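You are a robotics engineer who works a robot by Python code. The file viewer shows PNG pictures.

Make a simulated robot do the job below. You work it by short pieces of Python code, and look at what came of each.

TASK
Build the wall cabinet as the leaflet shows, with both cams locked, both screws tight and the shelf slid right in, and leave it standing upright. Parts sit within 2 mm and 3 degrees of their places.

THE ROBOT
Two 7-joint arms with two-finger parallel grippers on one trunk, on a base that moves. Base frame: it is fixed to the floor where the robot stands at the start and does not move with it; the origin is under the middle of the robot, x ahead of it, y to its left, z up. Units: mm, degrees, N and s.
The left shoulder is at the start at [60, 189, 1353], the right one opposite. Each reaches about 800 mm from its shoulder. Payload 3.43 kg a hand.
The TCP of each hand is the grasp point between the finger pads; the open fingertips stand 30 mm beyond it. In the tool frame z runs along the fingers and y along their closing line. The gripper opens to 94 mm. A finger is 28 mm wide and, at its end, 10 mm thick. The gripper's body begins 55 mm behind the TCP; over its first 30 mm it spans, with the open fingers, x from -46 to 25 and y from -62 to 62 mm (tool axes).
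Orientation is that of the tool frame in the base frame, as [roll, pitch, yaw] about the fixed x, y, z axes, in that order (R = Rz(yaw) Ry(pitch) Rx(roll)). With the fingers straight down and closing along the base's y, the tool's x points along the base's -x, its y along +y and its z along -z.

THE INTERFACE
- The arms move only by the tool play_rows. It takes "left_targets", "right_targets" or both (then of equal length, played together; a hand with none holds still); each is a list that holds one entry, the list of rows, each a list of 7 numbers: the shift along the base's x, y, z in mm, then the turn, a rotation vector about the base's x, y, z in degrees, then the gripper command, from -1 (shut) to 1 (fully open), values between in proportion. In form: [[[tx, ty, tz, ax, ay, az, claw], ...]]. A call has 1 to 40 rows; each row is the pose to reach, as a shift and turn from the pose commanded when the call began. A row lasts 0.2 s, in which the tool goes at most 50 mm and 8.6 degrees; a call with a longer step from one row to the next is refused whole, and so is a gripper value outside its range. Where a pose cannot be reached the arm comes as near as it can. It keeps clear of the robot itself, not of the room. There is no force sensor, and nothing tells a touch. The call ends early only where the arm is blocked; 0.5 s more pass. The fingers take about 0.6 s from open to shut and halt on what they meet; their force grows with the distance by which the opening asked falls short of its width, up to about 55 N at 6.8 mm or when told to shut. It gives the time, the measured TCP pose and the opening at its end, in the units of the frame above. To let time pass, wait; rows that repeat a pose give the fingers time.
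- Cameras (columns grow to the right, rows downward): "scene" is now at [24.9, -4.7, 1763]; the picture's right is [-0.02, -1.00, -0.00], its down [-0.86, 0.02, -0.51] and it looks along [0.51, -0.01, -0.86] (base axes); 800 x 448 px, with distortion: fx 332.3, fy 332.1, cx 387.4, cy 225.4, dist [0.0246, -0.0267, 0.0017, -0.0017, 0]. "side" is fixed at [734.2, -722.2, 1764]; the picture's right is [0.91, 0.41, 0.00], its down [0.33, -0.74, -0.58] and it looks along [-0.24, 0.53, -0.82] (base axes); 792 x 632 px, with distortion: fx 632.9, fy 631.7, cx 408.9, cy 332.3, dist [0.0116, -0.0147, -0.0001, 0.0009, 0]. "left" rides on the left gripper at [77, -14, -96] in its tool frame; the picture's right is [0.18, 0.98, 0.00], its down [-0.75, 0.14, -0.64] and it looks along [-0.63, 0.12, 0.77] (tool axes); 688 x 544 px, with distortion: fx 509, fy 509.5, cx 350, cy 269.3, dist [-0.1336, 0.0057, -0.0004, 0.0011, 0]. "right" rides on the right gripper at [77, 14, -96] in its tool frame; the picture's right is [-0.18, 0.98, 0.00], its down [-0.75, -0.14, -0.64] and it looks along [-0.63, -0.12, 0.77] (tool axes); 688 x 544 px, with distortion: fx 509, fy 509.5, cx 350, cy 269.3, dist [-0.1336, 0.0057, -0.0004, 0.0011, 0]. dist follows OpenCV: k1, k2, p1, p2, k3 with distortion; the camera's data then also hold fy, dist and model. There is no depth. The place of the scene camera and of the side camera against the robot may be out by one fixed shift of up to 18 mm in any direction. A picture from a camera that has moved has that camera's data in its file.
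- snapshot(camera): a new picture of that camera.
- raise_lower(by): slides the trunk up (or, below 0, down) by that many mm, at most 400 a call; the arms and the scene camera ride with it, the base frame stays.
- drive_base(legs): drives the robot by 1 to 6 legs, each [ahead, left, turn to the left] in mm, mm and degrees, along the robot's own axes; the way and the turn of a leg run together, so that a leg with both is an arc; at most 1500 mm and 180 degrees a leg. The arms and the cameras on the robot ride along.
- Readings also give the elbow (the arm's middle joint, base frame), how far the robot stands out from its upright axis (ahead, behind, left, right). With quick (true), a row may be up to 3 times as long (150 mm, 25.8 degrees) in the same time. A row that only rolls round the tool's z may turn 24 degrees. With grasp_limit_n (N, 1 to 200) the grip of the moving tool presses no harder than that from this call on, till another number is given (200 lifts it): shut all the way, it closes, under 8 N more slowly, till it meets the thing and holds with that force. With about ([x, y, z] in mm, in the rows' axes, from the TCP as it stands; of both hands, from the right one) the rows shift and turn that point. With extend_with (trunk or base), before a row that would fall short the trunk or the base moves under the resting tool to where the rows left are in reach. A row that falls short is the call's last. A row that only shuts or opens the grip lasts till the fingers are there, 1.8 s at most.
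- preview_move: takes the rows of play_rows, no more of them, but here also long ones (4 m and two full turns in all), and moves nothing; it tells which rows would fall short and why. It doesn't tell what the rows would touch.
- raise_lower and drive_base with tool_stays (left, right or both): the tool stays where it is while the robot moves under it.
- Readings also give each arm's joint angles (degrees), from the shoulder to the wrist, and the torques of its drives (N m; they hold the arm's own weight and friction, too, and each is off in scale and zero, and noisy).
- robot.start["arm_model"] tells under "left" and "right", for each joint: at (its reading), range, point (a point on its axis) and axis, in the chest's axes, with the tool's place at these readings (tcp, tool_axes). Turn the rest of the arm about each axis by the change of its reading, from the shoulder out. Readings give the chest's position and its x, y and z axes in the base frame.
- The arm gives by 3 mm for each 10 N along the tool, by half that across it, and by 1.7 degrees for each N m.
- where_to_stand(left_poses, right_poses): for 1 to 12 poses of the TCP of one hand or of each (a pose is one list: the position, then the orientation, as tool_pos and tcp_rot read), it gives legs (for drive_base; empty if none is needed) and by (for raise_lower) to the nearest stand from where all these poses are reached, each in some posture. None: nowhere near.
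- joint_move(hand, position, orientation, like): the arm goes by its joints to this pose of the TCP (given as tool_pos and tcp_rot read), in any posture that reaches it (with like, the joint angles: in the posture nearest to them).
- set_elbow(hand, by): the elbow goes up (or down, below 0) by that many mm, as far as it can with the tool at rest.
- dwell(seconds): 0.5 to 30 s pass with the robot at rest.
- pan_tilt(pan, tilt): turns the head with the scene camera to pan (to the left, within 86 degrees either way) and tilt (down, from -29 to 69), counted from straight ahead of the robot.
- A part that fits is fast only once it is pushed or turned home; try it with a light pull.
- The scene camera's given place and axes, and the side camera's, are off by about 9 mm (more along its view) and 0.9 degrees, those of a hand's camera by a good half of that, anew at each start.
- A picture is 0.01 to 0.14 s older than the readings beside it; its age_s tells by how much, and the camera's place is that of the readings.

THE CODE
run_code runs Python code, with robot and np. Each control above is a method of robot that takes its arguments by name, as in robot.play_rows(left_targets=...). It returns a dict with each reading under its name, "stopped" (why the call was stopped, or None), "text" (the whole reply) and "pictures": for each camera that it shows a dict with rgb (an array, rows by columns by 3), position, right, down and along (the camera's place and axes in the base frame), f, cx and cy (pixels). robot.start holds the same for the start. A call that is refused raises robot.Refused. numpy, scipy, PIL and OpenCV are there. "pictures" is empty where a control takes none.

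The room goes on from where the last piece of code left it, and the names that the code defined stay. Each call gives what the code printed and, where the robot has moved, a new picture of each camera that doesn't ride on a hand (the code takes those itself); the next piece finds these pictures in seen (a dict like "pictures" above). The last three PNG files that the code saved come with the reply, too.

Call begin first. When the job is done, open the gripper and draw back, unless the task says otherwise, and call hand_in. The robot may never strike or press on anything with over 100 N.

Request:
begin()

```text
The code runs in /workdir/runs/start0.
time: 0.0
left_tool_pos: [413.3, 15.7, 1068.5]
left_tcp_rot: [179.8, -0.1, 180.0]
left_grip_width: 94.0
left_joint angles: [-26.0, 39.7, 24.2, 94.3, 0.1, 21.7, 25.9]
left_joint torques: [-0.72, -20.04, -12.08, -3.08, -0.03, 0.13, -0.09]
left_elbow: [288.9, 78.5, 1515.0]
right_tool_pos: [222.9, -508.3, 1067.1]
right_tcp_rot: [179.9, -0.1, -179.9]
right_grip_width: 93.8
right_joint angles: [62.9, 34.0, 29.9, 99.7, 0.0, 16.4, -62.9]
right_joint torques: [-0.55, -11.55, -9.02, -1.88, 0.11, 0.03, -0.04]
right_elbow: [173.9, -408.9, 1522.4]
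trunk travel left (down, up): [-925.0, 65.0]
robot x, y, heading: [-0.6, 3.5, 0.1]
stands out: [466.0, 230.0, 274.0, 570.0]
chest position: [1.9, -2.3, 1352.8]
chest axes: [[1.0, 0.0, -0.0012], [0.0, 1.0, 0.0016], [0.0012, -0.0016, 1.0]]
head pan, tilt: [-1.2, 59.5]
at 0 s; pictures: scene, side
```

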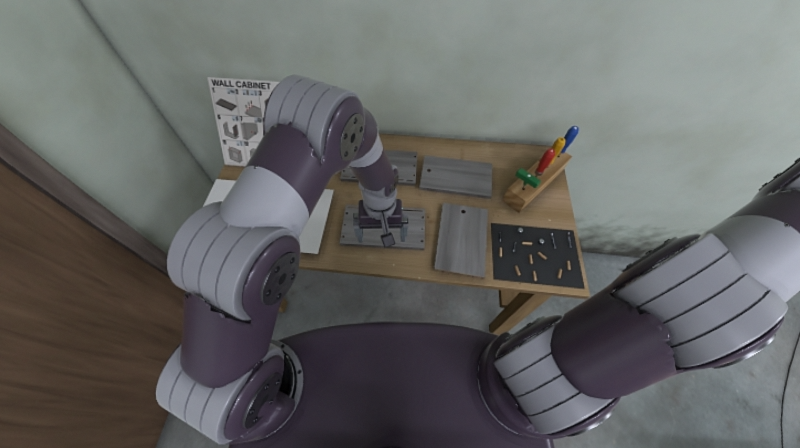

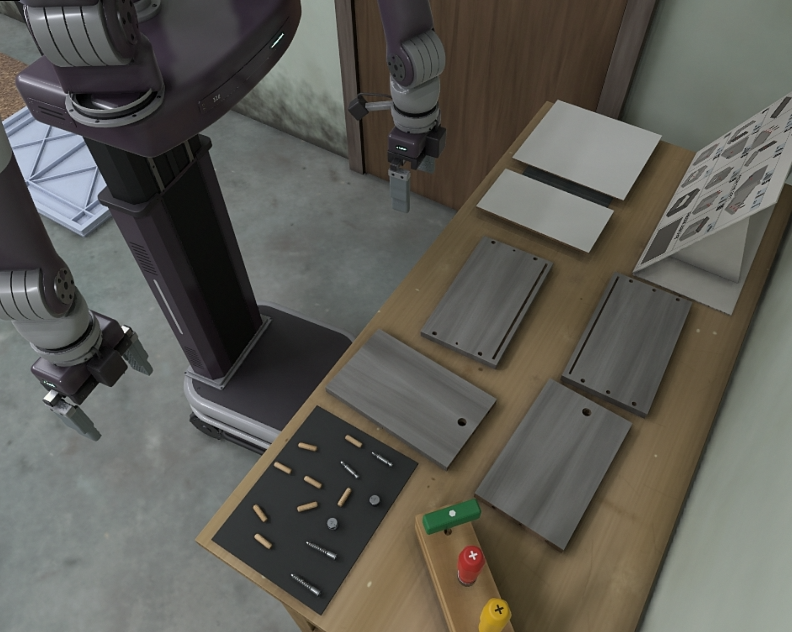

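```python
import numpy as np, cv2, json, os
from PIL import Image
s=robot.start
print(s.keys())
print(s['text'] if 'text' in s else '')
for k,v in s['pictures'].items():
    print(k,{a:(b if a!='rgb' else b.shape) for a,b in v.items()})
print(json.dumps(s['arm_model'],default=str)[:3000])
print([m for m in dir(robot) if not m.startswith('_')])
r=robot.snapshot(camera='left')
print(r.keys())
print({a:(b if a!='rgb' else b.shape) for a,b in r['pictures']['left'].items()})
Image.fromarray(r['pictures']['left']['rgb']).save('l.png')
r=robot.snapshot(camera='right')
Image.fromarray(r['pictures']['right']['rgb']).save('r.png')
```

```text
dict_keys(['stopped', 'text', 'time', 'left_tool_pos', 'left_tcp_rot', 'left_grip_width', 'left_joint angles', 'left_joint torques', 'left_elbow', 'right_tool_pos', 'right_tcp_rot', 'right_grip_width', 'right_joint angles', 'right_joint torques', 'right_elbow', 'trunk travel left (down, up)', 'robot x, y, heading', 'stands out', 'chest position', 'chest axes', 'head pan, tilt', 'pictures', 'arm_model'])
time: 0.0
left_tool_pos: [413.3, 15.7, 1068.5]
left_tcp_rot: [179.8, -0.1, 180.0]
left_grip_width: 94.0
left_joint angles: [-26.0, 39.7, 24.2, 94.3, 0.1, 21.7, 25.9]
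left_joint torques: [-0.72, -20.04, -12.08, -3.08, -0.03, 0.13, -0.09]
left_elbow: [288.9, 78.5, 1515.0]
right_tool_pos: [222.9, -508.3, 1067.1]
right_tcp_rot: [179.9, -0.1, -179.9]
right_grip_width: 93.8
right_joint angles: [62.9, 34.0, 29.9, 99.7, 0.0, 16.4, -62.9]
right_joint torques: [-0.55, -11.55, -9.02, -1.88, 0.11, 0.03, -0.04]
right_elbow: [173.9, -408.9, 1522.4]
trunk travel left (down, up): [-925.0, 65.0]
robot x, y, heading: [-0.6, 3.5, 0.1]
stands out: [466.0, 230.0, 274.0, 570.0]
chest position: [1.9, -2.3, 1352.8]
chest axes: [[1.0, 0.0, -0.0012], [0.0, 1.0, 0.0016], [0.0012, -0.0016, 1.0]]
head pan, tilt: [-1.2, 59.5]
scene {'position': array([  24.9,   -4.7, 1763. ]), 'right': array([-0.0217, -0.9998, -0.0016]), 'down': array([-0.8624,  0.0196, -0.5058]), 'along': array([ 0.5057, -0.0096, -0.8626]), 'f': 332.3, 'cx': 387.4, 'cy': 225.4, 'fy': 332.1, 'dist': array([ 0.0246, -0.0267,  0.0017, -0.0017,  0.    ]), 'model': 'radial', 'age_s': 0.031, 'rgb': (448, 800, 3)}
right {'position': array([ 148.4, -493.1, 1163.3]), 'right': array([1.836e-01, 9.830e-01, 9.000e-04]), 'down': array([ 0.7537, -0.1414,  0.6419]), 'along': array([ 0.631 , -0.1171, -0.7669]), 'f': 509.0, 'cx': 350.0, 'cy': 269.3, 'fy': 509.5, 'dist': array([-0.1336,  0.0057, -0.0004,  0.0011,  0.    ]), 'model': 'radial', 'age_s': 0.018, 'rgb': (544, 688, 3)}
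left {'position': array([3.3660e+02, 4.0000e-01, 1.1658e+03]), 'right': array([-0.1839,  0.9829,  0.001 ]), 'down': array([0.754 , 0.1404, 0.6418]), 'along': array([ 0.6306,  0.1188, -0.7669]), 'f': 509.0, 'cx': 350.0, 'cy': 269.3, 'fy': 509.5, 'dist': array([-0.1336,  0.0057, -0.0004,  0.0011,  0.    ]), 'model': 'radial', 'age_s': 0.026, 'rgb': (544, 688, 3)}
side {'position': array([ 734.2, -722.2, 1764. ]), 'right': array([0.9122, 0.4097, 0.    ]), 'down': array([ 0.3343, -0.7443, -0.5782]), 'along': array([-0.2369,  0.5274, -0.8159]), 'f': 632.9, 'cx': 408.9, 'cy': 332.3, 'fy': 631.7, 'dist': array([ 0.0116, -0.0147, -0.0001,  0.0009,  0.    ]), 'model': 'radial', 'age_s': 0.085, 'rgb': (632, 792, 3)}
{"left": {"at": [-25.96, 39.74, 24.16, 94.34, 0.06, 21.72, 25.9], "range": [[-129.0, 129.0], [-18.0, 155.0], [-26.0, 95.0], [2.0, 147.0], [-164.0, 164.0], [-115.0, 55.0], [-172.0, 172.0]], "point": [[58.4, 190.9, -99.8], [58.3, 191.0, 0.2], [149.4, 146.8, 122.4], [291.3, 77.8, 161.4], [349.2, 49.5, 94.0], [410.7, 19.4, -76.7], [410.8, 19.3, -146.7]], "axis": [[-0.0012, 0.0016, 1.0], [0.4377, 0.8991, -0.0009], [0.4377, 0.8991, -0.0009], [0.4377, 0.8991, -0.0009], [-0.3343, 0.1637, 0.9281], [0.4368, 0.8996, -0.0013], [-0.0016, 0.0022, 1.0]], "slides": [false, false, false, false, false, false, false], "tcp": [411.0, 19.0, -281.7], "tool_axes": [[-1.0, 0.0, -0.0016], [0.0, 1.0, -0.0022], [0.0016, -0.0022, -1.0]]}, "right": {"at": [62.91, 33.99, 29.85, 99.69, -0.03, 16.44, -62.88], "range": [[-129.0, 129.0], [-18.0, 155.0], [-26.0, 95.0], [2.0, 147.0], [-164.0, 164.0], [-115.0, 55.0], [-172.0, 172.0]], "point": [[58.4, -186.8, -99.2], [58.3, -186.6, 0.8], [98.6, -265.4, 132.6], [170.4, -405.8, 171.8], [196.8, -457.4, 98.7], [220.8, -504.1, -77.5], [220.9, -504.3, -147.5]],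 "axis": [[0.0012, -0.0016, -1.0], [0.8903, 0.4554, 0.0004], [0.8903, 0.4554, 0.0004], [0.8903, 0.4554, 0.0004], [0.1303, -0.254, -0.9584], [0.8901, 0.4558, 0.0002], [0.0014, -0.0023, -1.0]], "slides": [false, false, false, false, false, false, false], "tcp": [221.0, -504.6, -282.5], "tool_axes": [[-1.0, 0.0, -0.0014], [0.0, 1.0, -0.0023], [0.0014, -0.0023, -1.0]]}}
['Refused', 'start']
dict_keys(['stopped', 'text', 'taken', 'pictures'])
{'position': array([3.3660e+02, 4.0000e-01, 1.1658e+03]), 'right': array([-0.1839,  0.9829,  0.001 ]), 'down': array([0.754 , 0.1404, 0.6418]), 'along': array([ 0.6306,  0.1188, -0.7669]), 'f': 509.0, 'cx': 350.0, 'cy': 269.3, 'fy': 509.5, 'dist': array([-0.1336,  0.0057, -0.0004,  0.0011,  0.    ]), 'model': 'radial', 'age_s': 0.026, 'rgb': (544, 688, 3)}
at 0 s; pictures: l.png, r.png
```

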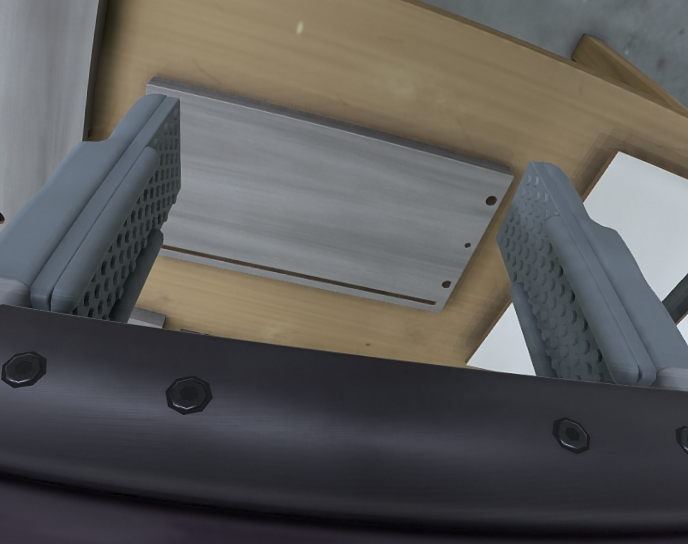

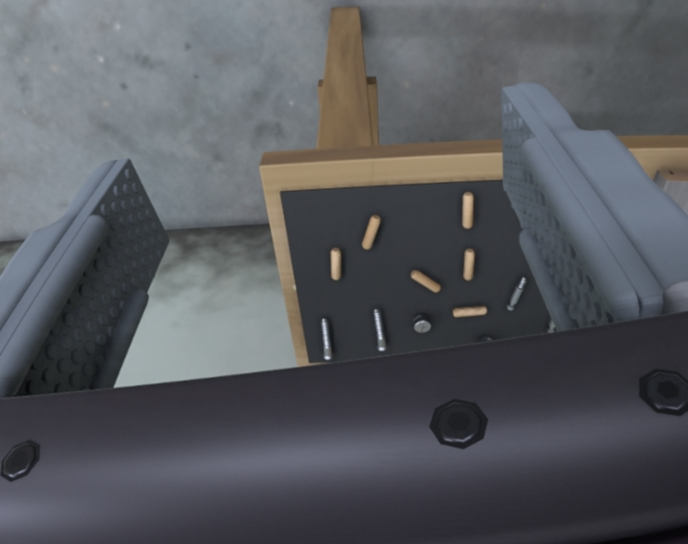

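```python
lib = r'''
import numpy as np, cv2, time
from PIL import Image, ImageDraw
from scipy.spatial.transform import Rotation as Rot
np.set_printoptions(precision=2, suppress=True, linewidth=160)
A=lambda *a: np.array(a if len(a)>1 else a[0],float)
def rpy2R(r): return Rot.from_euler('xyz',r,degrees=True).as_matrix()
def R2rpy(R): return Rot.from_matrix(R).as_euler('xyz',degrees=True)
def rv2R(v): return Rot.from_rotvec(np.array(v,float),degrees=True).as_matrix()
def R2rv(R): return Rot.from_matrix(R).as_rotvec(degrees=True)
def Rz(a): return rv2R([0,0,a])
def Ry(a): return rv2R([0,a,0])
def Rx(a): return rv2R([a,0,0])
def unit(v): v=np.array(v,float); return v/np.linalg.norm(v)
RD=np.diag([-1.,1,-1])   # fingers down, closing along y
def Rzy(z,y):
    z=unit(z); y=np.array(y,float); y=unit(y-z*(y@z)); return np.stack([np.cross(y,z),y,z],1)
def Rzx(z,x):
    z=unit(z); x=np.array(x,float); x=unit(x-z*(x@z)); return np.stack([x,np.cross(z,x),z],1)
def K_(c): return np.array([[c['f'],0,c['cx']],[0,c.get('fy',c['f']),c['cy']],[0,0,1.]])
def Rc_(c):
    M=np.stack([c['right'],c['down'],c['along']],1); u,s,vt=np.linalg.svd(M); return u@vt
def ray(c,uv):
    p=cv2.undistortPointsIter(np.array(uv,float).reshape(-1,1,2),K_(c),np.array(c['dist'],float),None,None,(3,50,1e-9)).reshape(-1,2)
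    d=np.c_[p,np.ones(len(p))]@Rc_(c).T
    d/=np.linalg.norm(d,axis=1)[:,None]
    return d[0] if np.ndim(uv)==1 else d
def onz(c,uv,z):
    d=ray(c,uv); o=np.array(c['position'])
    return o+d*((z-o[2])/d[...,2])[...,None] if d.ndim>1 else o+d*(z-o[2])/d[2]
def onplane(c,uv,p0,n):
    d=ray(c,uv); o=np.array(c['position']); n=np.array(n,float)
    t=((np.array(p0)-o)@n)/(d@n)
    return o+d*t[...,None] if d.ndim>1 else o+d*t
def proj(c,P):
    P=np.array(P,float); Q=(P.reshape(-1,3)-c['position'])@Rc_(c)
    x=Q[:,0]/Q[:,2]; y=Q[:,1]/Q[:,2]; k1,k2,p1,p2,k3=c['dist']; r2=x*x+y*y
    g=1+k1*r2+k2*r2**2+k3*r2**3
    xd=x*g+2*p1*x*y+p2*(r2+2*x*x); yd=y*g+p1*(r2+2*y*y)+2*p2*x*y
    uv=np.c_[c['f']*xd+c['cx'],c.get('fy',c['f'])*yd+c['cy']]
    return uv[0] if P.ndim==1 else uv
def tri(obs):
    Am=np.zeros((3,3)); b=np.zeros(3)
    for c,uv in obs:
        d=ray(c,uv); M=np.eye(3)-np.outer(d,d); Am+=M; b+=M@c['position']
    P=np.linalg.solve(Am,b)
    return P,[round(float(np.linalg.norm(np.cross(P-c['position'],ray(c,uv)))),2) for c,uv in obs]
def crop(img,box,s=4,name='c.png',grid=None,rot=False):
    if isinstance(img,dict): img=img['rgb']
    x0,y0,x1,y1=[int(v) for v in box]
    im=Image.fromarray(img).crop((x0,y0,x1,y1)).resize((int((x1-x0)*s),int((y1-y0)*s)),Image.BICUBIC)
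    if grid:
        d=ImageDraw.Draw(im)
        for x in range((x0//grid+1)*grid,x1,grid):
            X=(x-x0+.5)*s; d.line([X,0,X,8],fill='yellow'); d.text((X+2,8),str(x),fill='yellow')
        for y in range((y0//grid+1)*grid,y1,grid):
            Y=(y-y0+.5)*s; d.line([0,Y,8,Y],fill='yellow'); d.text((10,Y-5),str(y),fill='yellow')
    if rot: im=im.rotate(180)
    if name: im.save(name)
    return im
def save(c,name,rot=False):
    im=Image.fromarray(c['rgb'] if isinstance(c,dict) else c)
    if rot: im=im.rotate(180)
    im.save(name)
'''
open('lib.py','w').write(lib); exec(lib)
P=robot.start['pictures']
sc,sd=P['scene'],P['side']
for a,b in [((588,297),(197,541)),((491,223),(417,463)),((493,279),(318,405)),((463,211),(462,422)),((429,171),(586,412)),((208,77),(792,90))]:
    print(a,b,tri([(sc,a),(sd,b)]))
crop(sc,(190,60,300,180),8,'a.png')
crop(sd,(600,80,792,320),4,'b.png')
```

```text
(588, 297) (197, 541) (array([ 326.3 , -589.52,  821.08]), [4.37, 4.37])
(491, 223) (417, 463) (array([ 575.51, -349.14,  833.32]), [4.94, 4.94])
(493, 279) (318, 405) (array([ 383.11, -320.82,  831.85]), [4.37, 4.37])
(463, 211) (462, 422) (array([ 615.43, -260.66,  847.19]), [5.18, 5.18])
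(429, 171) (586, 412) (array([ 790.86, -162.75,  845.45]), [7.9, 7.9])
(208, 77) (792, 90) (array([ 958.33,  527.35, 1082.56]), [19.2, 19.2])
at 0 s; pictures: a.png, b.png
```

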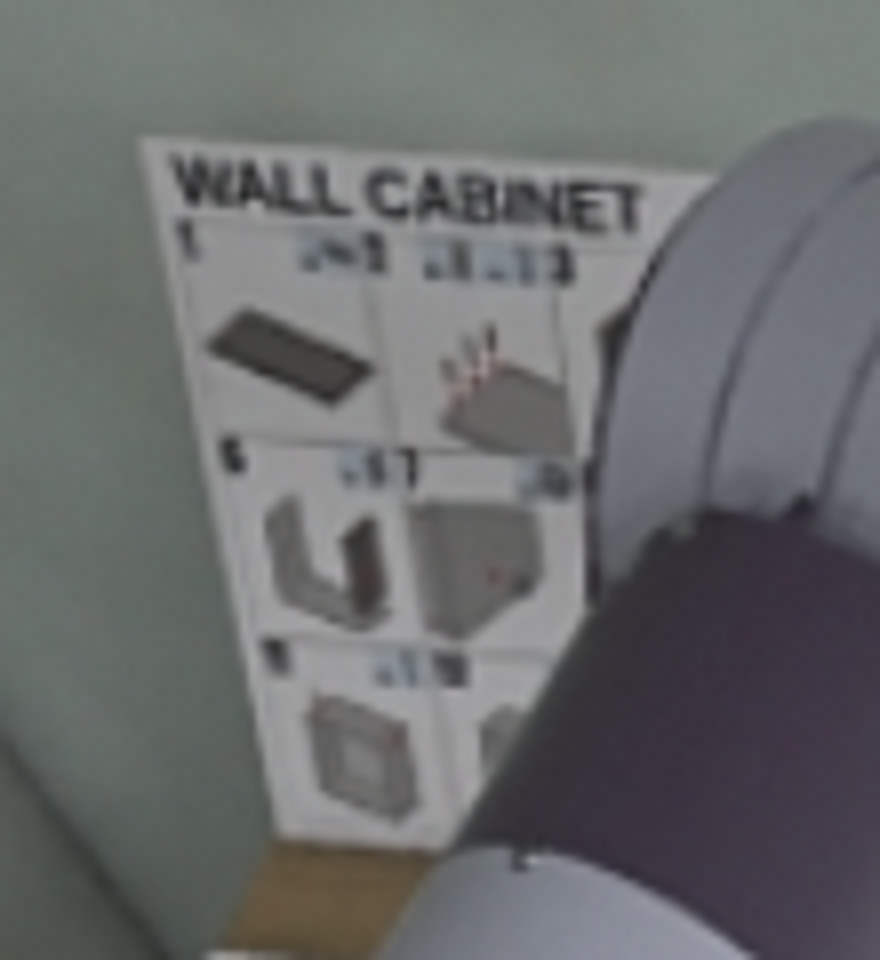

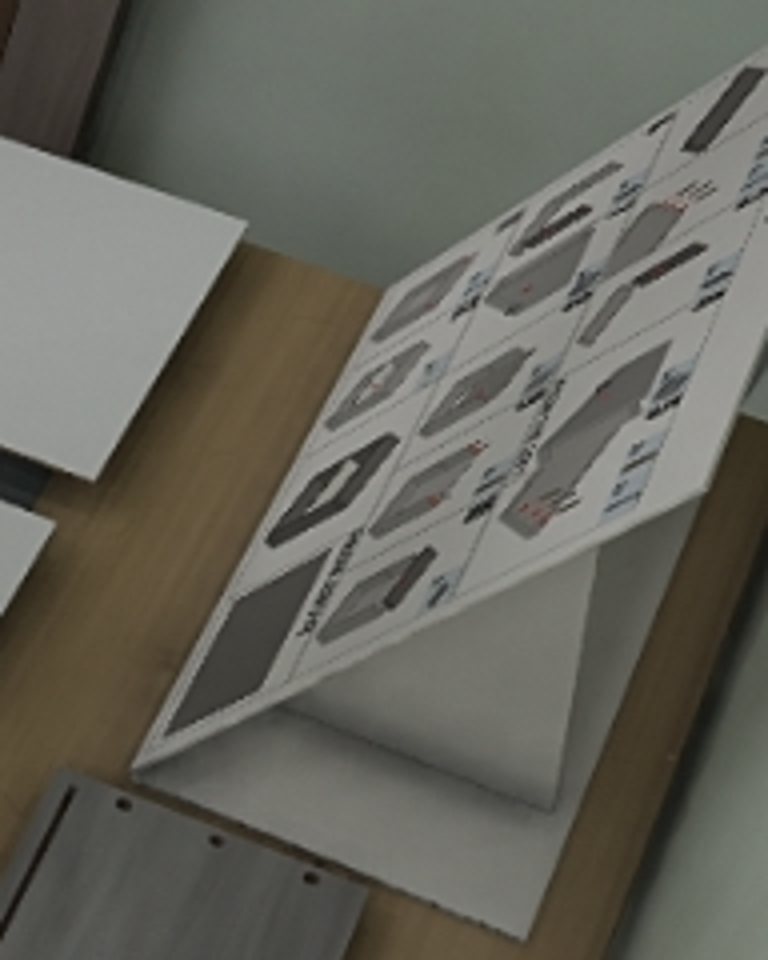

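```python
lib2 = r'''
ST={'last':robot.start}
CMD={h:[A(robot.start[h+'_tool_pos']),rpy2R(robot.start[h+'_tcp_rot']),1.0] for h in ('left','right')}
def meas(h,r=None):
    r=r or ST['last']; return A(r[h+'_tool_pos']),rpy2R(r[h+'_tcp_rot'])
def g_of(w): return float(np.clip(w/47.-1,-1,1))
def sync(h):
    p,R=meas(h); CMD[h][0]=p; CMD[h][1]=R
def rep(h,r=None):
    r=r or ST['last']; p,R=meas(h,r)
    print(h,'pos',p,'rpy',A(r[h+'_tcp_rot']),'w',r[h+'_grip_width'],'| dpos',p-CMD[h][0],'drot',R2rv(R@CMD[h][1].T),'| J',A(r[h+'_joint angles']).round(0),'t',r['time'], ('STOP '+str(r['stopped'])) if r['stopped'] else '')
def mkrows(h,poses):
    p0,R0,_=CMD[h]
    return [[*(np.array(p)-p0),*R2rv(R@R0.T),float(g)] for p,R,g in poses]
def interp(a,b,step=40,astep=7.5,nmin=1,ease=False):
    d=np.linalg.norm(b[0]-a[0]); rv=R2rv(b[1]@a[1].T)
    n=max(nmin,int(np.ceil(max(d/step,np.linalg.norm(rv)/astep)-1e-9)))
    return [(a[0]+(b[0]-a[0])*i/n, rv2R(rv*i/n)@a[1], b[2]) for i in range(1,n+1)]
class Stop(Exception): pass
def play(d,quiet=False,soft=False,**kw):
    n=max(len(v) for v in d.values())
    d={h:list(v)+[v[-1]]*(n-len(v)) for h,v in d.items()}
    for i in range(0,n,40):
        args={h+'_targets':[[[float(x) for x in row] for row in mkrows(h,v[i:i+40])]] for h,v in d.items()}
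        r=robot.play_rows(**args,**kw); ST['last']=r
        for h,v in d.items():
            p,R,g=v[i:i+40][-1]; CMD[h]=[np.array(p,float),R.copy(),g]
        if r['stopped']:
            print(r['text'])
            for h in d: rep(h); sync(h)
            if soft: return r
            raise Stop(r['stopped'])
    if not quiet:
        for h in d: rep(h)
    return r
def path(h,way,step=40,astep=7.5,hold=0):
    cur=tuple(CMD[h]); out=[]
    for w in way:
        w=list(w)+[None]*(3-len(w))
        nx=(np.array(w[0],float) if w[0] is not None else cur[0], w[1] if w[1] is not None else cur[1], w[2] if w[2] is not None else cur[2])
        out+=interp(cur,nx,step,astep); cur=nx
    return out+[cur]*hold
def move(h,p=None,R=None,g=None,step=40,astep=7.5,hold=0,**kw):
    return play({h:path(h,[(p,R,g)],step,astep,hold)},**kw)
def moves(h,way,step=40,astep=7.5,hold=0,**kw):
    return play({h:path(h,way,step,astep,hold)},**kw)
def rel(h,d,**kw): return move(h,CMD[h][0]+np.array(d,float),**kw)
def grip(h,w,**kw):
    g=g_of(w); return play({h:[(CMD[h][0],CMD[h][1],g)]*2},**kw)
def prev(h,way):
    cur=tuple(CMD[h]); ps=[]
    for w in way:
        nx=(np.array(w[0],float),w[1],cur[2]); ps+=interp(cur,nx,150,45); cur=nx
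    r=robot.preview_move(**{h+'_targets':[[[float(x) for x in row] for row in mkrows(h,ps)]]})
    print(r['text']); return r
def snap(cam,name=None,rot=False):
    c=robot.snapshot(camera=cam)['pictures'][cam]
    if cam in CMD: c['tcp']=meas(cam)
    if name: save(c,name,rot)
    return c
def jmove(h,p,R,like=None):
    kw={} if like is None else {'like':[float(x) for x in like]}
    r=robot.joint_move(hand=h,position=[float(x) for x in p],orientation=[float(x) for x in R2rpy(R)],**kw); ST['last']=r
    CMD[h][0]=np.array(p,float); CMD[h][1]=R.copy(); rep(h)
    if r['stopped']: print(r['text']); sync(h); raise Stop(r['stopped'])
    return r
def dwell(s=0.5):
    ST['last']=robot.dwell(seconds=s); return ST['last']
'''
open('lib2.py','w').write(lib2); exec(lib2)
print(onz(sd,(633,272),825), onz(sd,(696,152),825), onz(sd,(731,315),825))
Rl=Ry(-30)@RD
print(Rl)
prev('left',[((690,340,1090),Rl)])
move('left',(690,340,1090),Rl)
c=snap('left','a.png',True)
```

```text
[800.26 194.86 825.  ] [849.99 610.34 825.  ] [988.47 164.45 825.  ]
[[-0.87  0.    0.5 ]
 [ 0.    1.    0.  ]
 [-0.5   0.   -0.87]]
every row is in reach
left pos [ 689.6  341.3 1090.5] rpy [-179.9   30.   179.9] w 94.0 | dpos [-0.4  1.3  0.5] drot [-0.09  0.   -0.15] | J [ 16.  69.  10.  49.  20.  25. -32.] t 3.3
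at 3 s; pictures: scene, side, a.png
```

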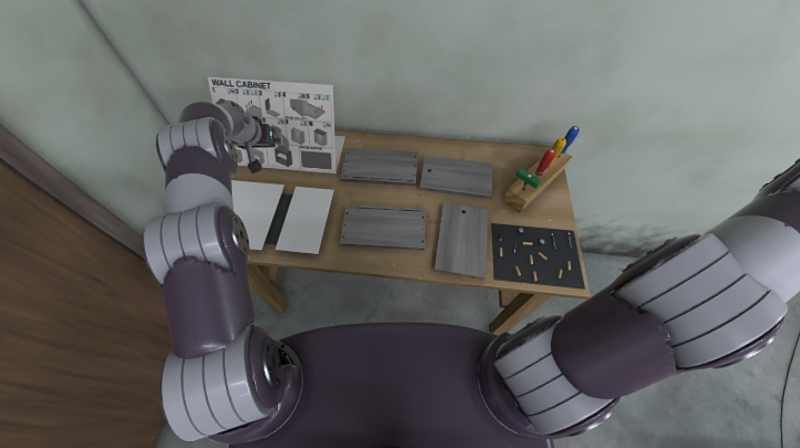

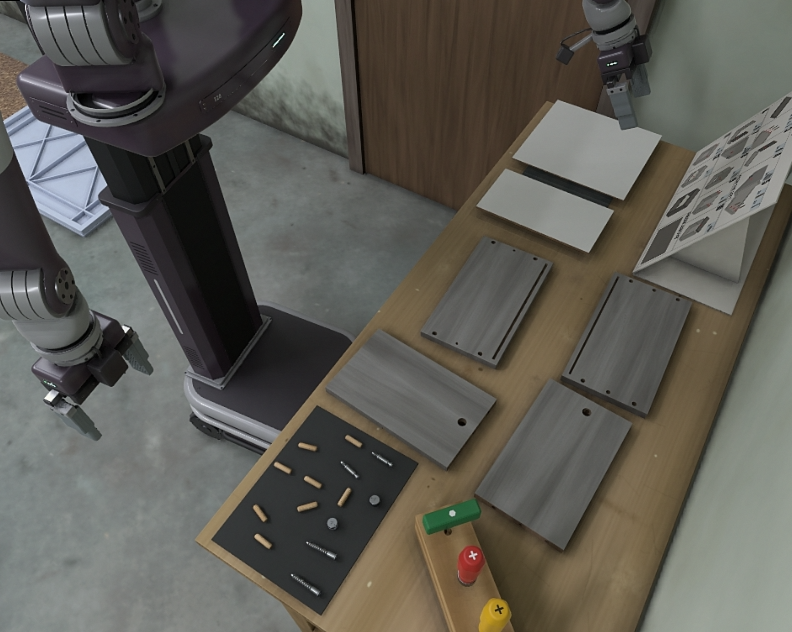

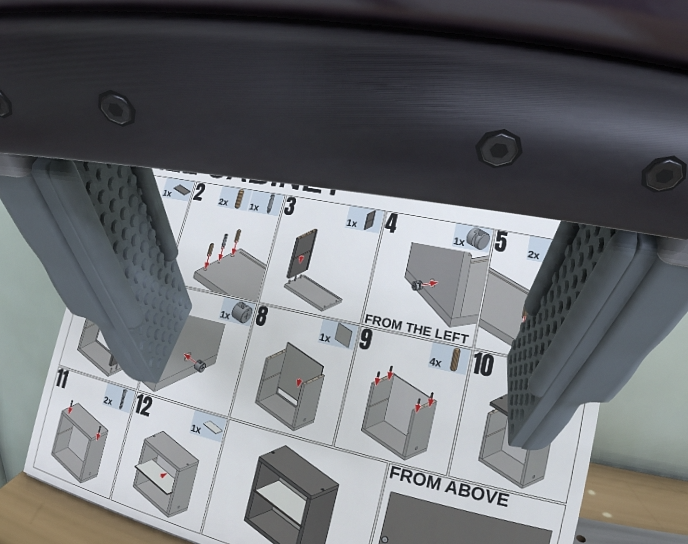

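```python
sc2=seen['scene']; sd2=seen['side']
TR,e=tri([(sc2,(333,85)),(sd2,(776,202))]); BR,e2=tri([(sc2,(335,173)),(sd2,(633,272))])
print(TR,e,BR,e2)
u=unit([50,415,0]); v=TR-BR; v=unit(v-u*(v@u)); n=np.cross(u,v); n=n if n[0]<0 else -n
print(u,v,n,np.linalg.norm(TR-BR))
CAMOFF={'left':A(77,-14,-96),'right':A(77,14,-96)}
def rectify(c,O,ex,ey,w,h,s):
    X,Y=np.meshgrid(np.arange(int(w*s))/s,np.arange(int(h*s))/s)
    Pw=O+X[...,None]*ex+Y[...,None]*ey
    uv=proj(c,Pw.reshape(-1,3)).reshape(*X.shape,2).astype(np.float32)
    return cv2.remap(c['rgb'],uv[...,0],uv[...,1],cv2.INTER_CUBIC)
Rl=Rz(7)@Ry(-45)@RD
leaf={}
def look_leaf(a,b,dist=235,Rl=Rl):
    T=BR+u*a+v*b
    # direction of pixel (340,170) in tool
    dt=unit(A(-0.63,0.12,0.77)+A(-0.75,0.14,-0.64)*(-100/509)+A(0.18,0.98,0)*(-10/509))
    cam=T-Rl@dt*dist
    p=cam-Rl@CAMOFF['left']
    tip=p+Rl[:,2]*30
    print('tip clearance',(tip-BR)@n,'z',tip[2],p)
    return p
for ab in [(340,230),(210,230),(80,230),(80,130),(210,130),(340,130),(340,60),(210,60),(80,60)]:
    look_leaf(*ab)
```

```text
[ 942.12  152.05 1090.27] [8.44, 8.44] [794.43 172.15 839.39] [7.66, 7.66]
[0.12 0.99 0.  ] [ 0.51 -0.06  0.86] [-0.85  0.1   0.51] 291.8085741483557
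tip clearance 83.50181818928871 z 1069.0878478818909 [ 850.43  480.36 1090.3 ]
tip clearance 83.5018181892887 z 1069.0878478818909 [ 834.88  351.29 1090.3 ]
tip clearance 83.50181818928868 z 1069.0878478818909 [ 819.33  222.22 1090.3 ]
tip clearance 83.50181818928854 z 983.1141419190631 [ 768.62  228.33 1004.33]
tip clearance 83.50181818928856 z 983.1141419190631 [ 784.17  357.4  1004.33]
tip clearance 83.50181818928857 z 983.1141419190631 [ 799.72  486.47 1004.33]
tip clearance 83.50181818928871 z 922.9325477450839 [764.23 490.74 944.15]
tip clearance 83.5018181892887 z 922.9325477450839 [748.68 361.68 944.15]
tip clearance 83.50181818928868 z 922.9325477450839 [733.13 232.61 944.15]
at 3 s; pictures: none, as the robot has not moved
```

```python
def scan(ab,name,dist=240):
    p=look_leaf(*ab,dist=dist)
    r=move('left',p,Rl,soft=True)
    c=snap('left'); leaf[ab]=c
    im=rectify(c,BR+u*(ab[0]+100)+v*(ab[1]+70),-u,-v,200,140,5)
    Image.fromarray(im).save(name)
prev('left',[(look_leaf(340,215,240),Rl)])
scan((80,215),'a.png'); scan((210,215),'b.png'); scan((340,215),'c.png')
```

```text
tip clearance 88.14273793344981 z 1057.6088623158807 [ 838.12  480.33 1078.82]
left hand would fall short: row 1, 2 (row 1: the arm is stretched; short by 44.0 mm and 4.0 degrees; no clear posture reaches the last pose from here; it does with the base 200.0 mm ahead and 0.0 to the left; with extend_with the robot looks for a place from which the rows are in reach)
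tip clearance 88.1427379334498 z 1057.6088623158807 [ 807.02  222.2  1078.82]
left pos [ 776.3  251.9 1083.4] rpy [ 179.5   41.3 -175.5] w 94.0 | dpos [-30.72  29.7    4.58] drot [-0.01  3.72 -2.16] | J [ 5. 98. -4. 12.  0. 32. -0.] t 4.8 
tip clearance 88.14273793344981 z 1057.6088623158807 [ 822.57  351.27 1078.82]
left pos [ 776.2  262.2 1083.2] rpy [ 179.5   41.3 -175.4] w 94.0 | dpos [-46.37 -89.07   4.38] drot [-0.01  3.72 -2.06] | J [ 6. 99. -7. 15.  2. 31. -2.] t 5.6 
tip clearance 88.14273793344981 z 1057.6088623158807 [ 838.12  480.33 1078.82]
left pos [ 775.5  274.5 1084. ] rpy [ 179.5   41.2 -175.4] w 94.0 | dpos [ -62.62 -205.83    5.18] drot [-0.02  3.82 -2.06] | J [ 7. 98. -7. 16.  3. 31. -4.] t 6.3
at 6 s; pictures: scene, side, a.png, b.png, c.png
```

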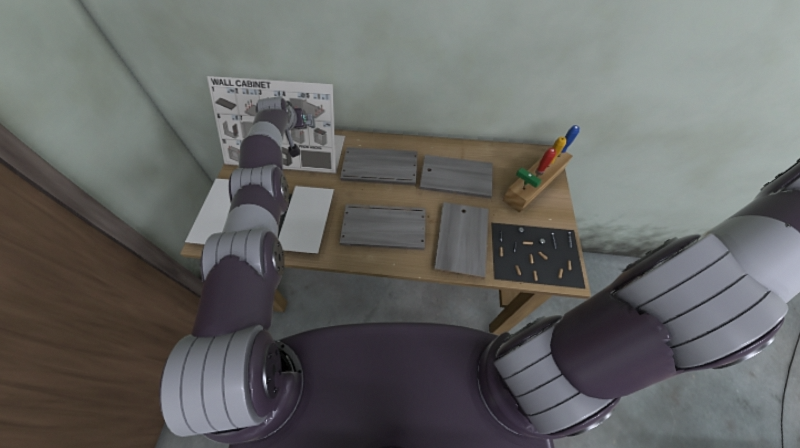

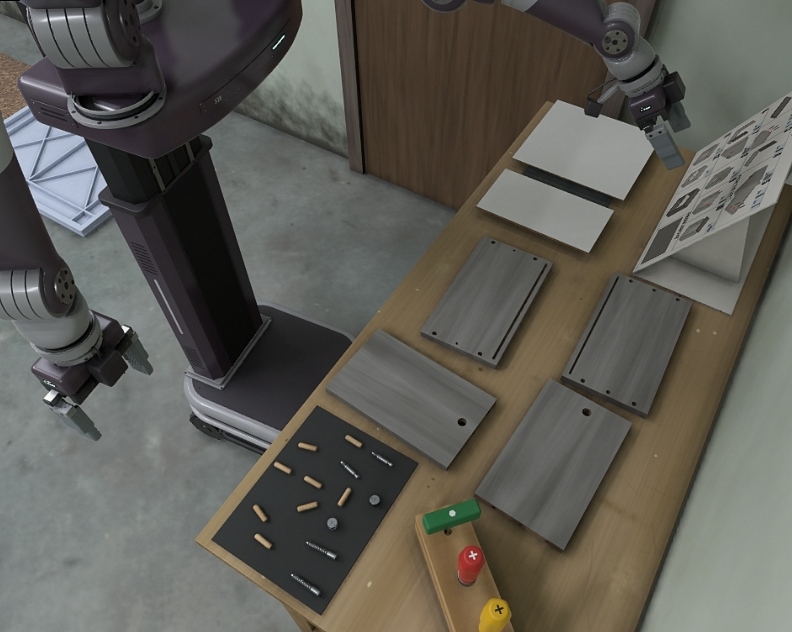

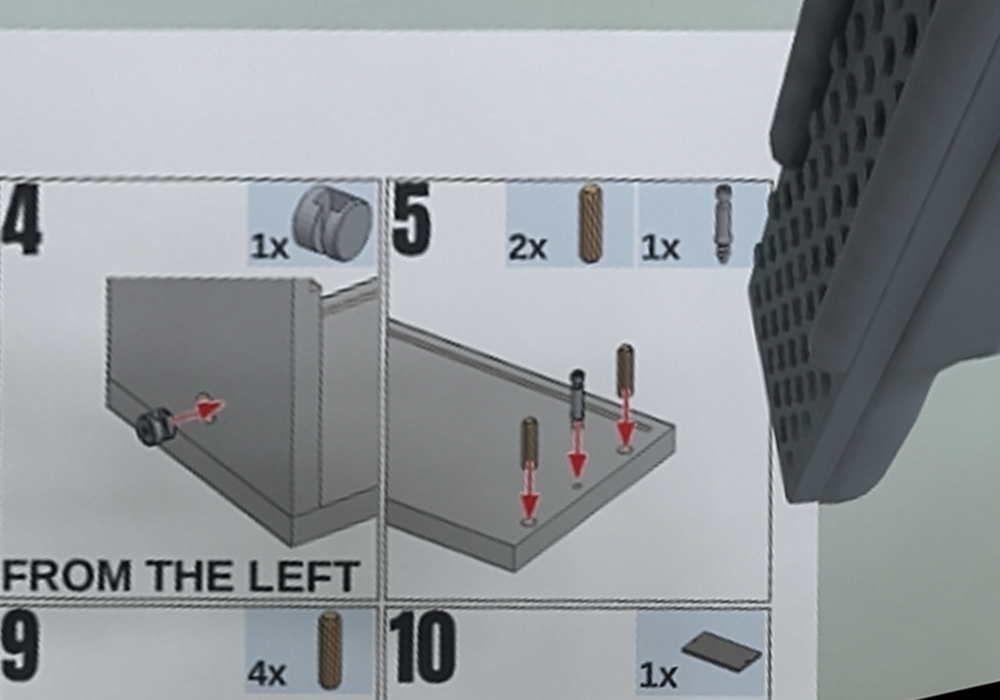

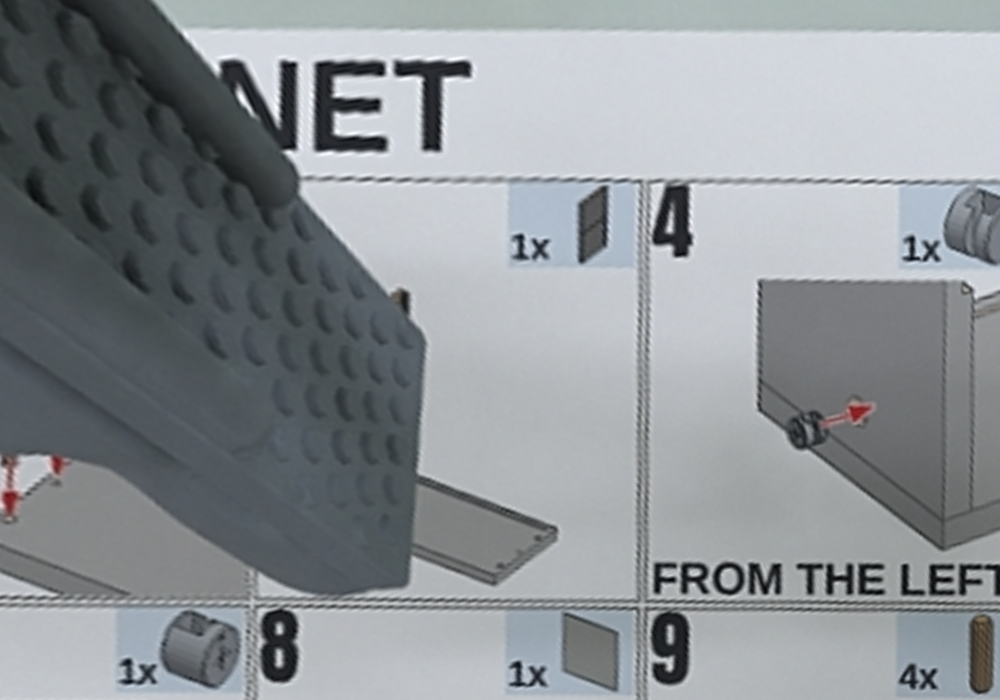

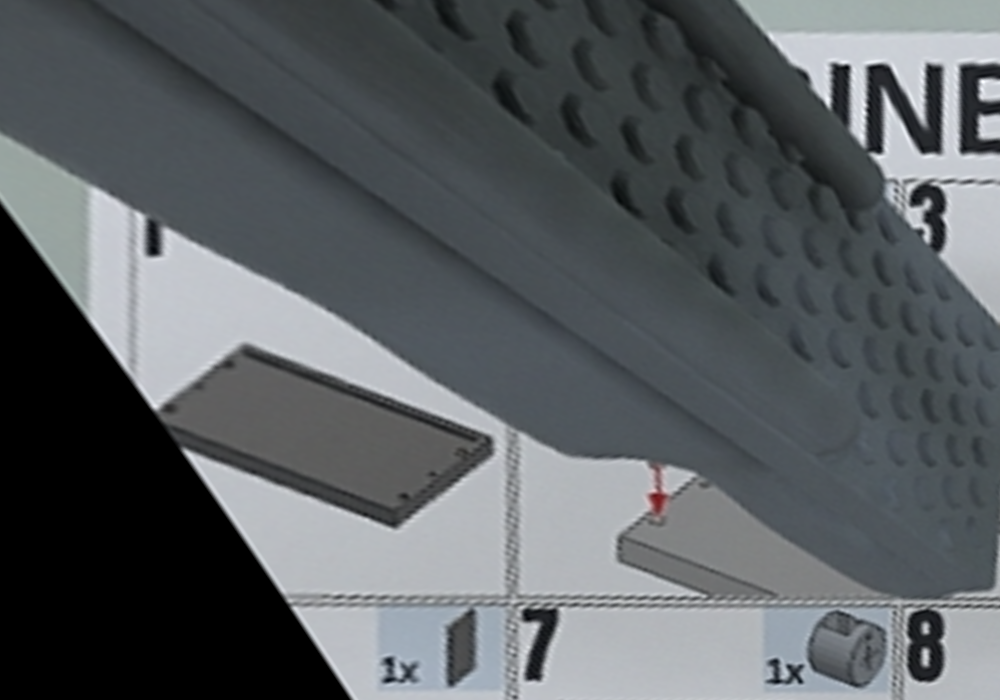

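```python
print(ST['last']['text'])
print({k:v for k,v in ST['last'].items() if k not in('text','pictures')}.keys())
sync('left')
r=move('left',(700,340,1090),Rl,soft=True)
print(r['text'][:300])
r=robot.raise_lower(by=-130,tool_stays='both'); ST['last']=r
print(r['text'])
```

```text
time: 6.3
left_tool_pos: [775.5, 274.5, 1084.0]
left_tcp_rot: [179.5, 41.2, -175.4]
left_grip_width: 94.0
left_joint angles: [7.3, 98.5, -7.0, 15.9, 2.8, 31.3, -4.4]
left_joint torques: [-0.92, -28.6, -17.04, -6.11, -0.08, -0.51, -0.05]
left_elbow: [373.4, 229.8, 1285.9]
left hand out of reach, approached as far as the arm can: row 1 (row 1: the arm is stretched; short by 22.0 mm and 0.0 degrees)
right_tool_pos: [224.0, -507.5, 1068.2]
right_tcp_rot: [179.9, -0.1, -179.9]
right_grip_width: 93.8
right_joint angles: [63.1, 33.7, 29.6, 99.8, 0.1, 17.0, -63.1]
right_joint torques: [-0.41, -11.72, -8.89, -1.9, 0.09, 0.05, -0.01]
right_elbow: [170.7, -407.3, 1520.0]
left joints allow a turn about the tool's z of: [160.0, -170.0]
trunk travel left (down, up): [-922.0, 68.0]
robot x, y, heading: [-0.6, 3.5, 0.1]
stands out: [810.0, 230.0, 336.0, 570.0]
chest position: [3.1, -0.8, 1350.6]
chest axes: [[1.0, 0.0, -0.0019], [0.0, 1.0, 0.0008], [0.0019, -0.0008, 1.0]]
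head pan, tilt: [-1.2, 59.5]
dict_keys(['stopped', 'time', 'left_tool_pos', 'left_tcp_rot', 'left_grip_width', 'left_joint angles', 'left_joint torques', 'left_elbow', 'left hand out of reach, approached as far as the arm can', 'right_tool_pos', 'right_tcp_rot', 'right_grip_width', 'right_joint angles', 'right_joint torques', 'right_elbow', "left joints allow a turn about the tool's z of", 'trunk travel left (down, up)', 'robot x, y, heading', 'stands out', 'chest position', 'chest axes', 'head pan, tilt'])
left pos [ 699.7  339.4 1090.5] rpy [-179.7   45.3 -172.5] w 94.0 | dpos [-0.3 -0.6  0.5] drot [-0.17 -0.32  0.29] | J [ 15.  54.  45.  30.  46.   8. -51.] t 7.6 
time: 7.6
left_tool_pos: [699.7, 339.4, 1090.5]
left_tcp_rot: [-179.7, 45.3, -172.5]
left_grip_width: 94.0
left_joint angles: [15.2, 54.3, 44.9, 30.1, 45.6, 8.2, -50.8]
left_joint torques: [-0.01, -25.16, -16.01, -5.19, 0.03, -0.29, -0.07]
left_elbow: [330.5, 261.5, 1380.4]
right_tool_pos: [223.2, -
time: 10.9
left_tool_pos: [700.4, 341.0, 1090.3]
left_tcp_rot: [-179.7, 45.1, -172.6]
left_grip_width: 94.0
left_joint angles: [15.2, 49.0, 39.2, 40.8, 43.5, 8.5, -48.6]
left_joint torques: [-0.54, -25.32, -16.2, -5.58, 0.12, -0.33, -0.11]
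left_elbow: [330.5, 261.5, 1380.4]
right_tool_pos: [224.6, -507.1, 1069.9]
right_tcp_rot: [179.9, -0.1, -179.9]
right_grip_width: 93.8
right_joint angles: [63.0, 23.7, 33.3, 99.0, 0.0, 24.1, -63.1]
right_joint torques: [-0.17, -10.85, -9.18, -2.63, 0.09, 0.08, -0.05]
right_elbow: [157.2, -383.1, 1506.6]
right hand out of reach, approached as far as the arm can: row 1
trunk travel left (down, up): [-878.0, 112.0]
robot x, y, heading: [-0.6, 3.5, 0.1]
stands out: [737.0, 230.0, 403.0, 570.0]
chest position: [1.8, -0.3, 1305.5]
chest axes: [[1.0, 0.0, -0.0016], [0.0, 1.0, 0.0006], [0.0016, -0.0006, 1.0]]
head pan, tilt: [-1.2, 59.5]
at 11 s; pictures: scene, side
```

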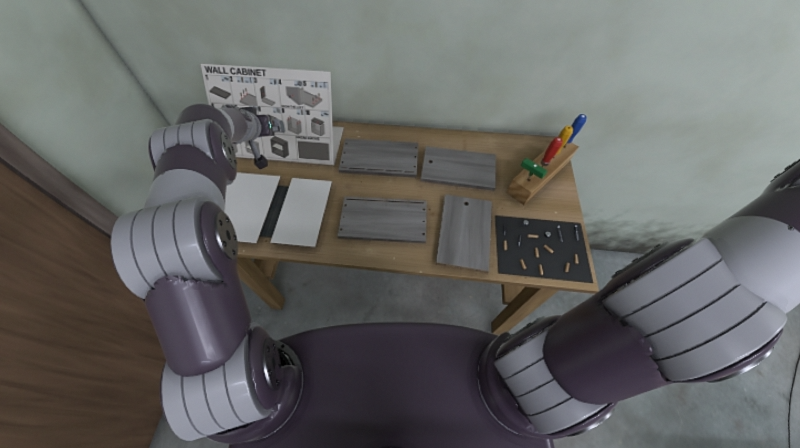

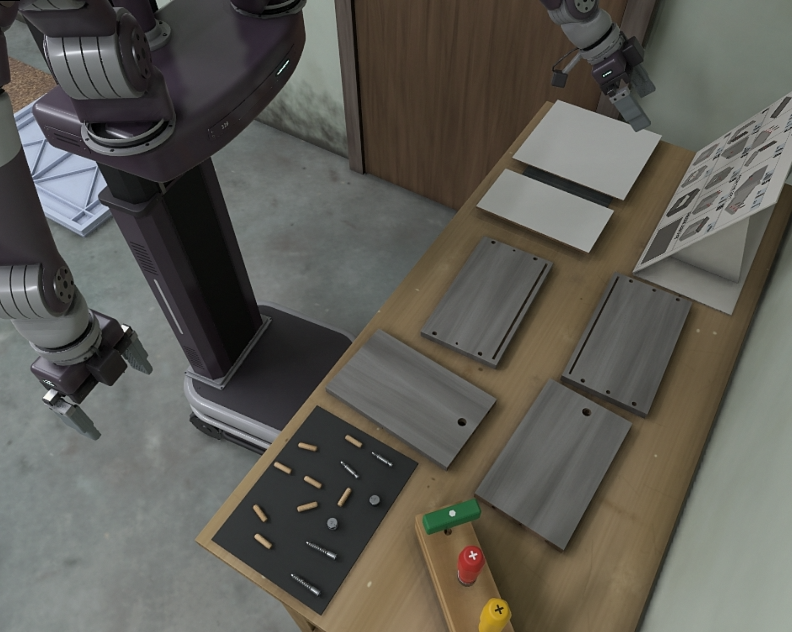

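```python
lib2=lib2.replace("        if r['stopped']:\n            print(r['text'])\n","        bad=[(k,r[k]) for k in r if 'reach' in k or 'short' in k or 'block' in k]\n        if r['stopped'] or bad:\n            print('PROBLEM',r['stopped'],bad)\n").replace("raise Stop(r['stopped'])\n    if not quiet","raise Stop(str(r['stopped'])+str(bad))\n    if not quiet")
_l=ST['last']; _C=CMD
exec(lib2); ST['last']=_l; CMD=_C; open('lib2.py','w').write(lib2)
sync('right')
def whole(c,name,a0=430,b0=300,w=440,h=310,s=2.6):
    im=rectify(c,BR+u*a0+v*b0,-u,-v,w,h,s); Image.fromarray(im).save(name)
move('left',(705,400,1075),Rz(15)@Ry(-45)@RD,soft=True)
c=snap('left'); leaf['A']=c
whole(c,'a.png',430,290,260,200,4.5)
move('left',(730,370,1000),Rz(7)@Ry(-45)@RD,soft=True)
c=snap('left'); leaf['B']=c
whole(c,'b.png',370,200,280,200,4.5)
move('left',(700,440,990),Rz(15)@Ry(-45)@RD,soft=True)
c=snap('left'); leaf['C']=c
whole(c,'c.png',430,200,260,200,4.5)
```

```text
left pos [ 704.5  398.6 1077.1] rpy [-179.6   45.  -164.9] w 94.0 | dpos [-0.5 -1.4  2.1] drot [-0.27 -0.07 -0.18] | J [ 19.  62.  19.  49.  33.   6. -36.] t 11.9 
left pos [ 729.2  370.  1001.7] rpy [-179.8   45.1 -172.7] w 94.0 | dpos [-0.8  0.   1.7] drot [-0.13 -0.12  0.16] | J [ 17.  80.  18.  28.  38.  12. -44.] t 13.1 
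left pos [699.  440.5 990.6] rpy [-179.6   45.1 -164.5] w 94.0 | dpos [-1.   0.5  0.6] drot [-0.25 -0.17  0.22] | J [ 23.  79.  22.  27.  39.  10. -44.] t 14.0
at 14 s; pictures: scene, side, a.png, b.png, c.png
```

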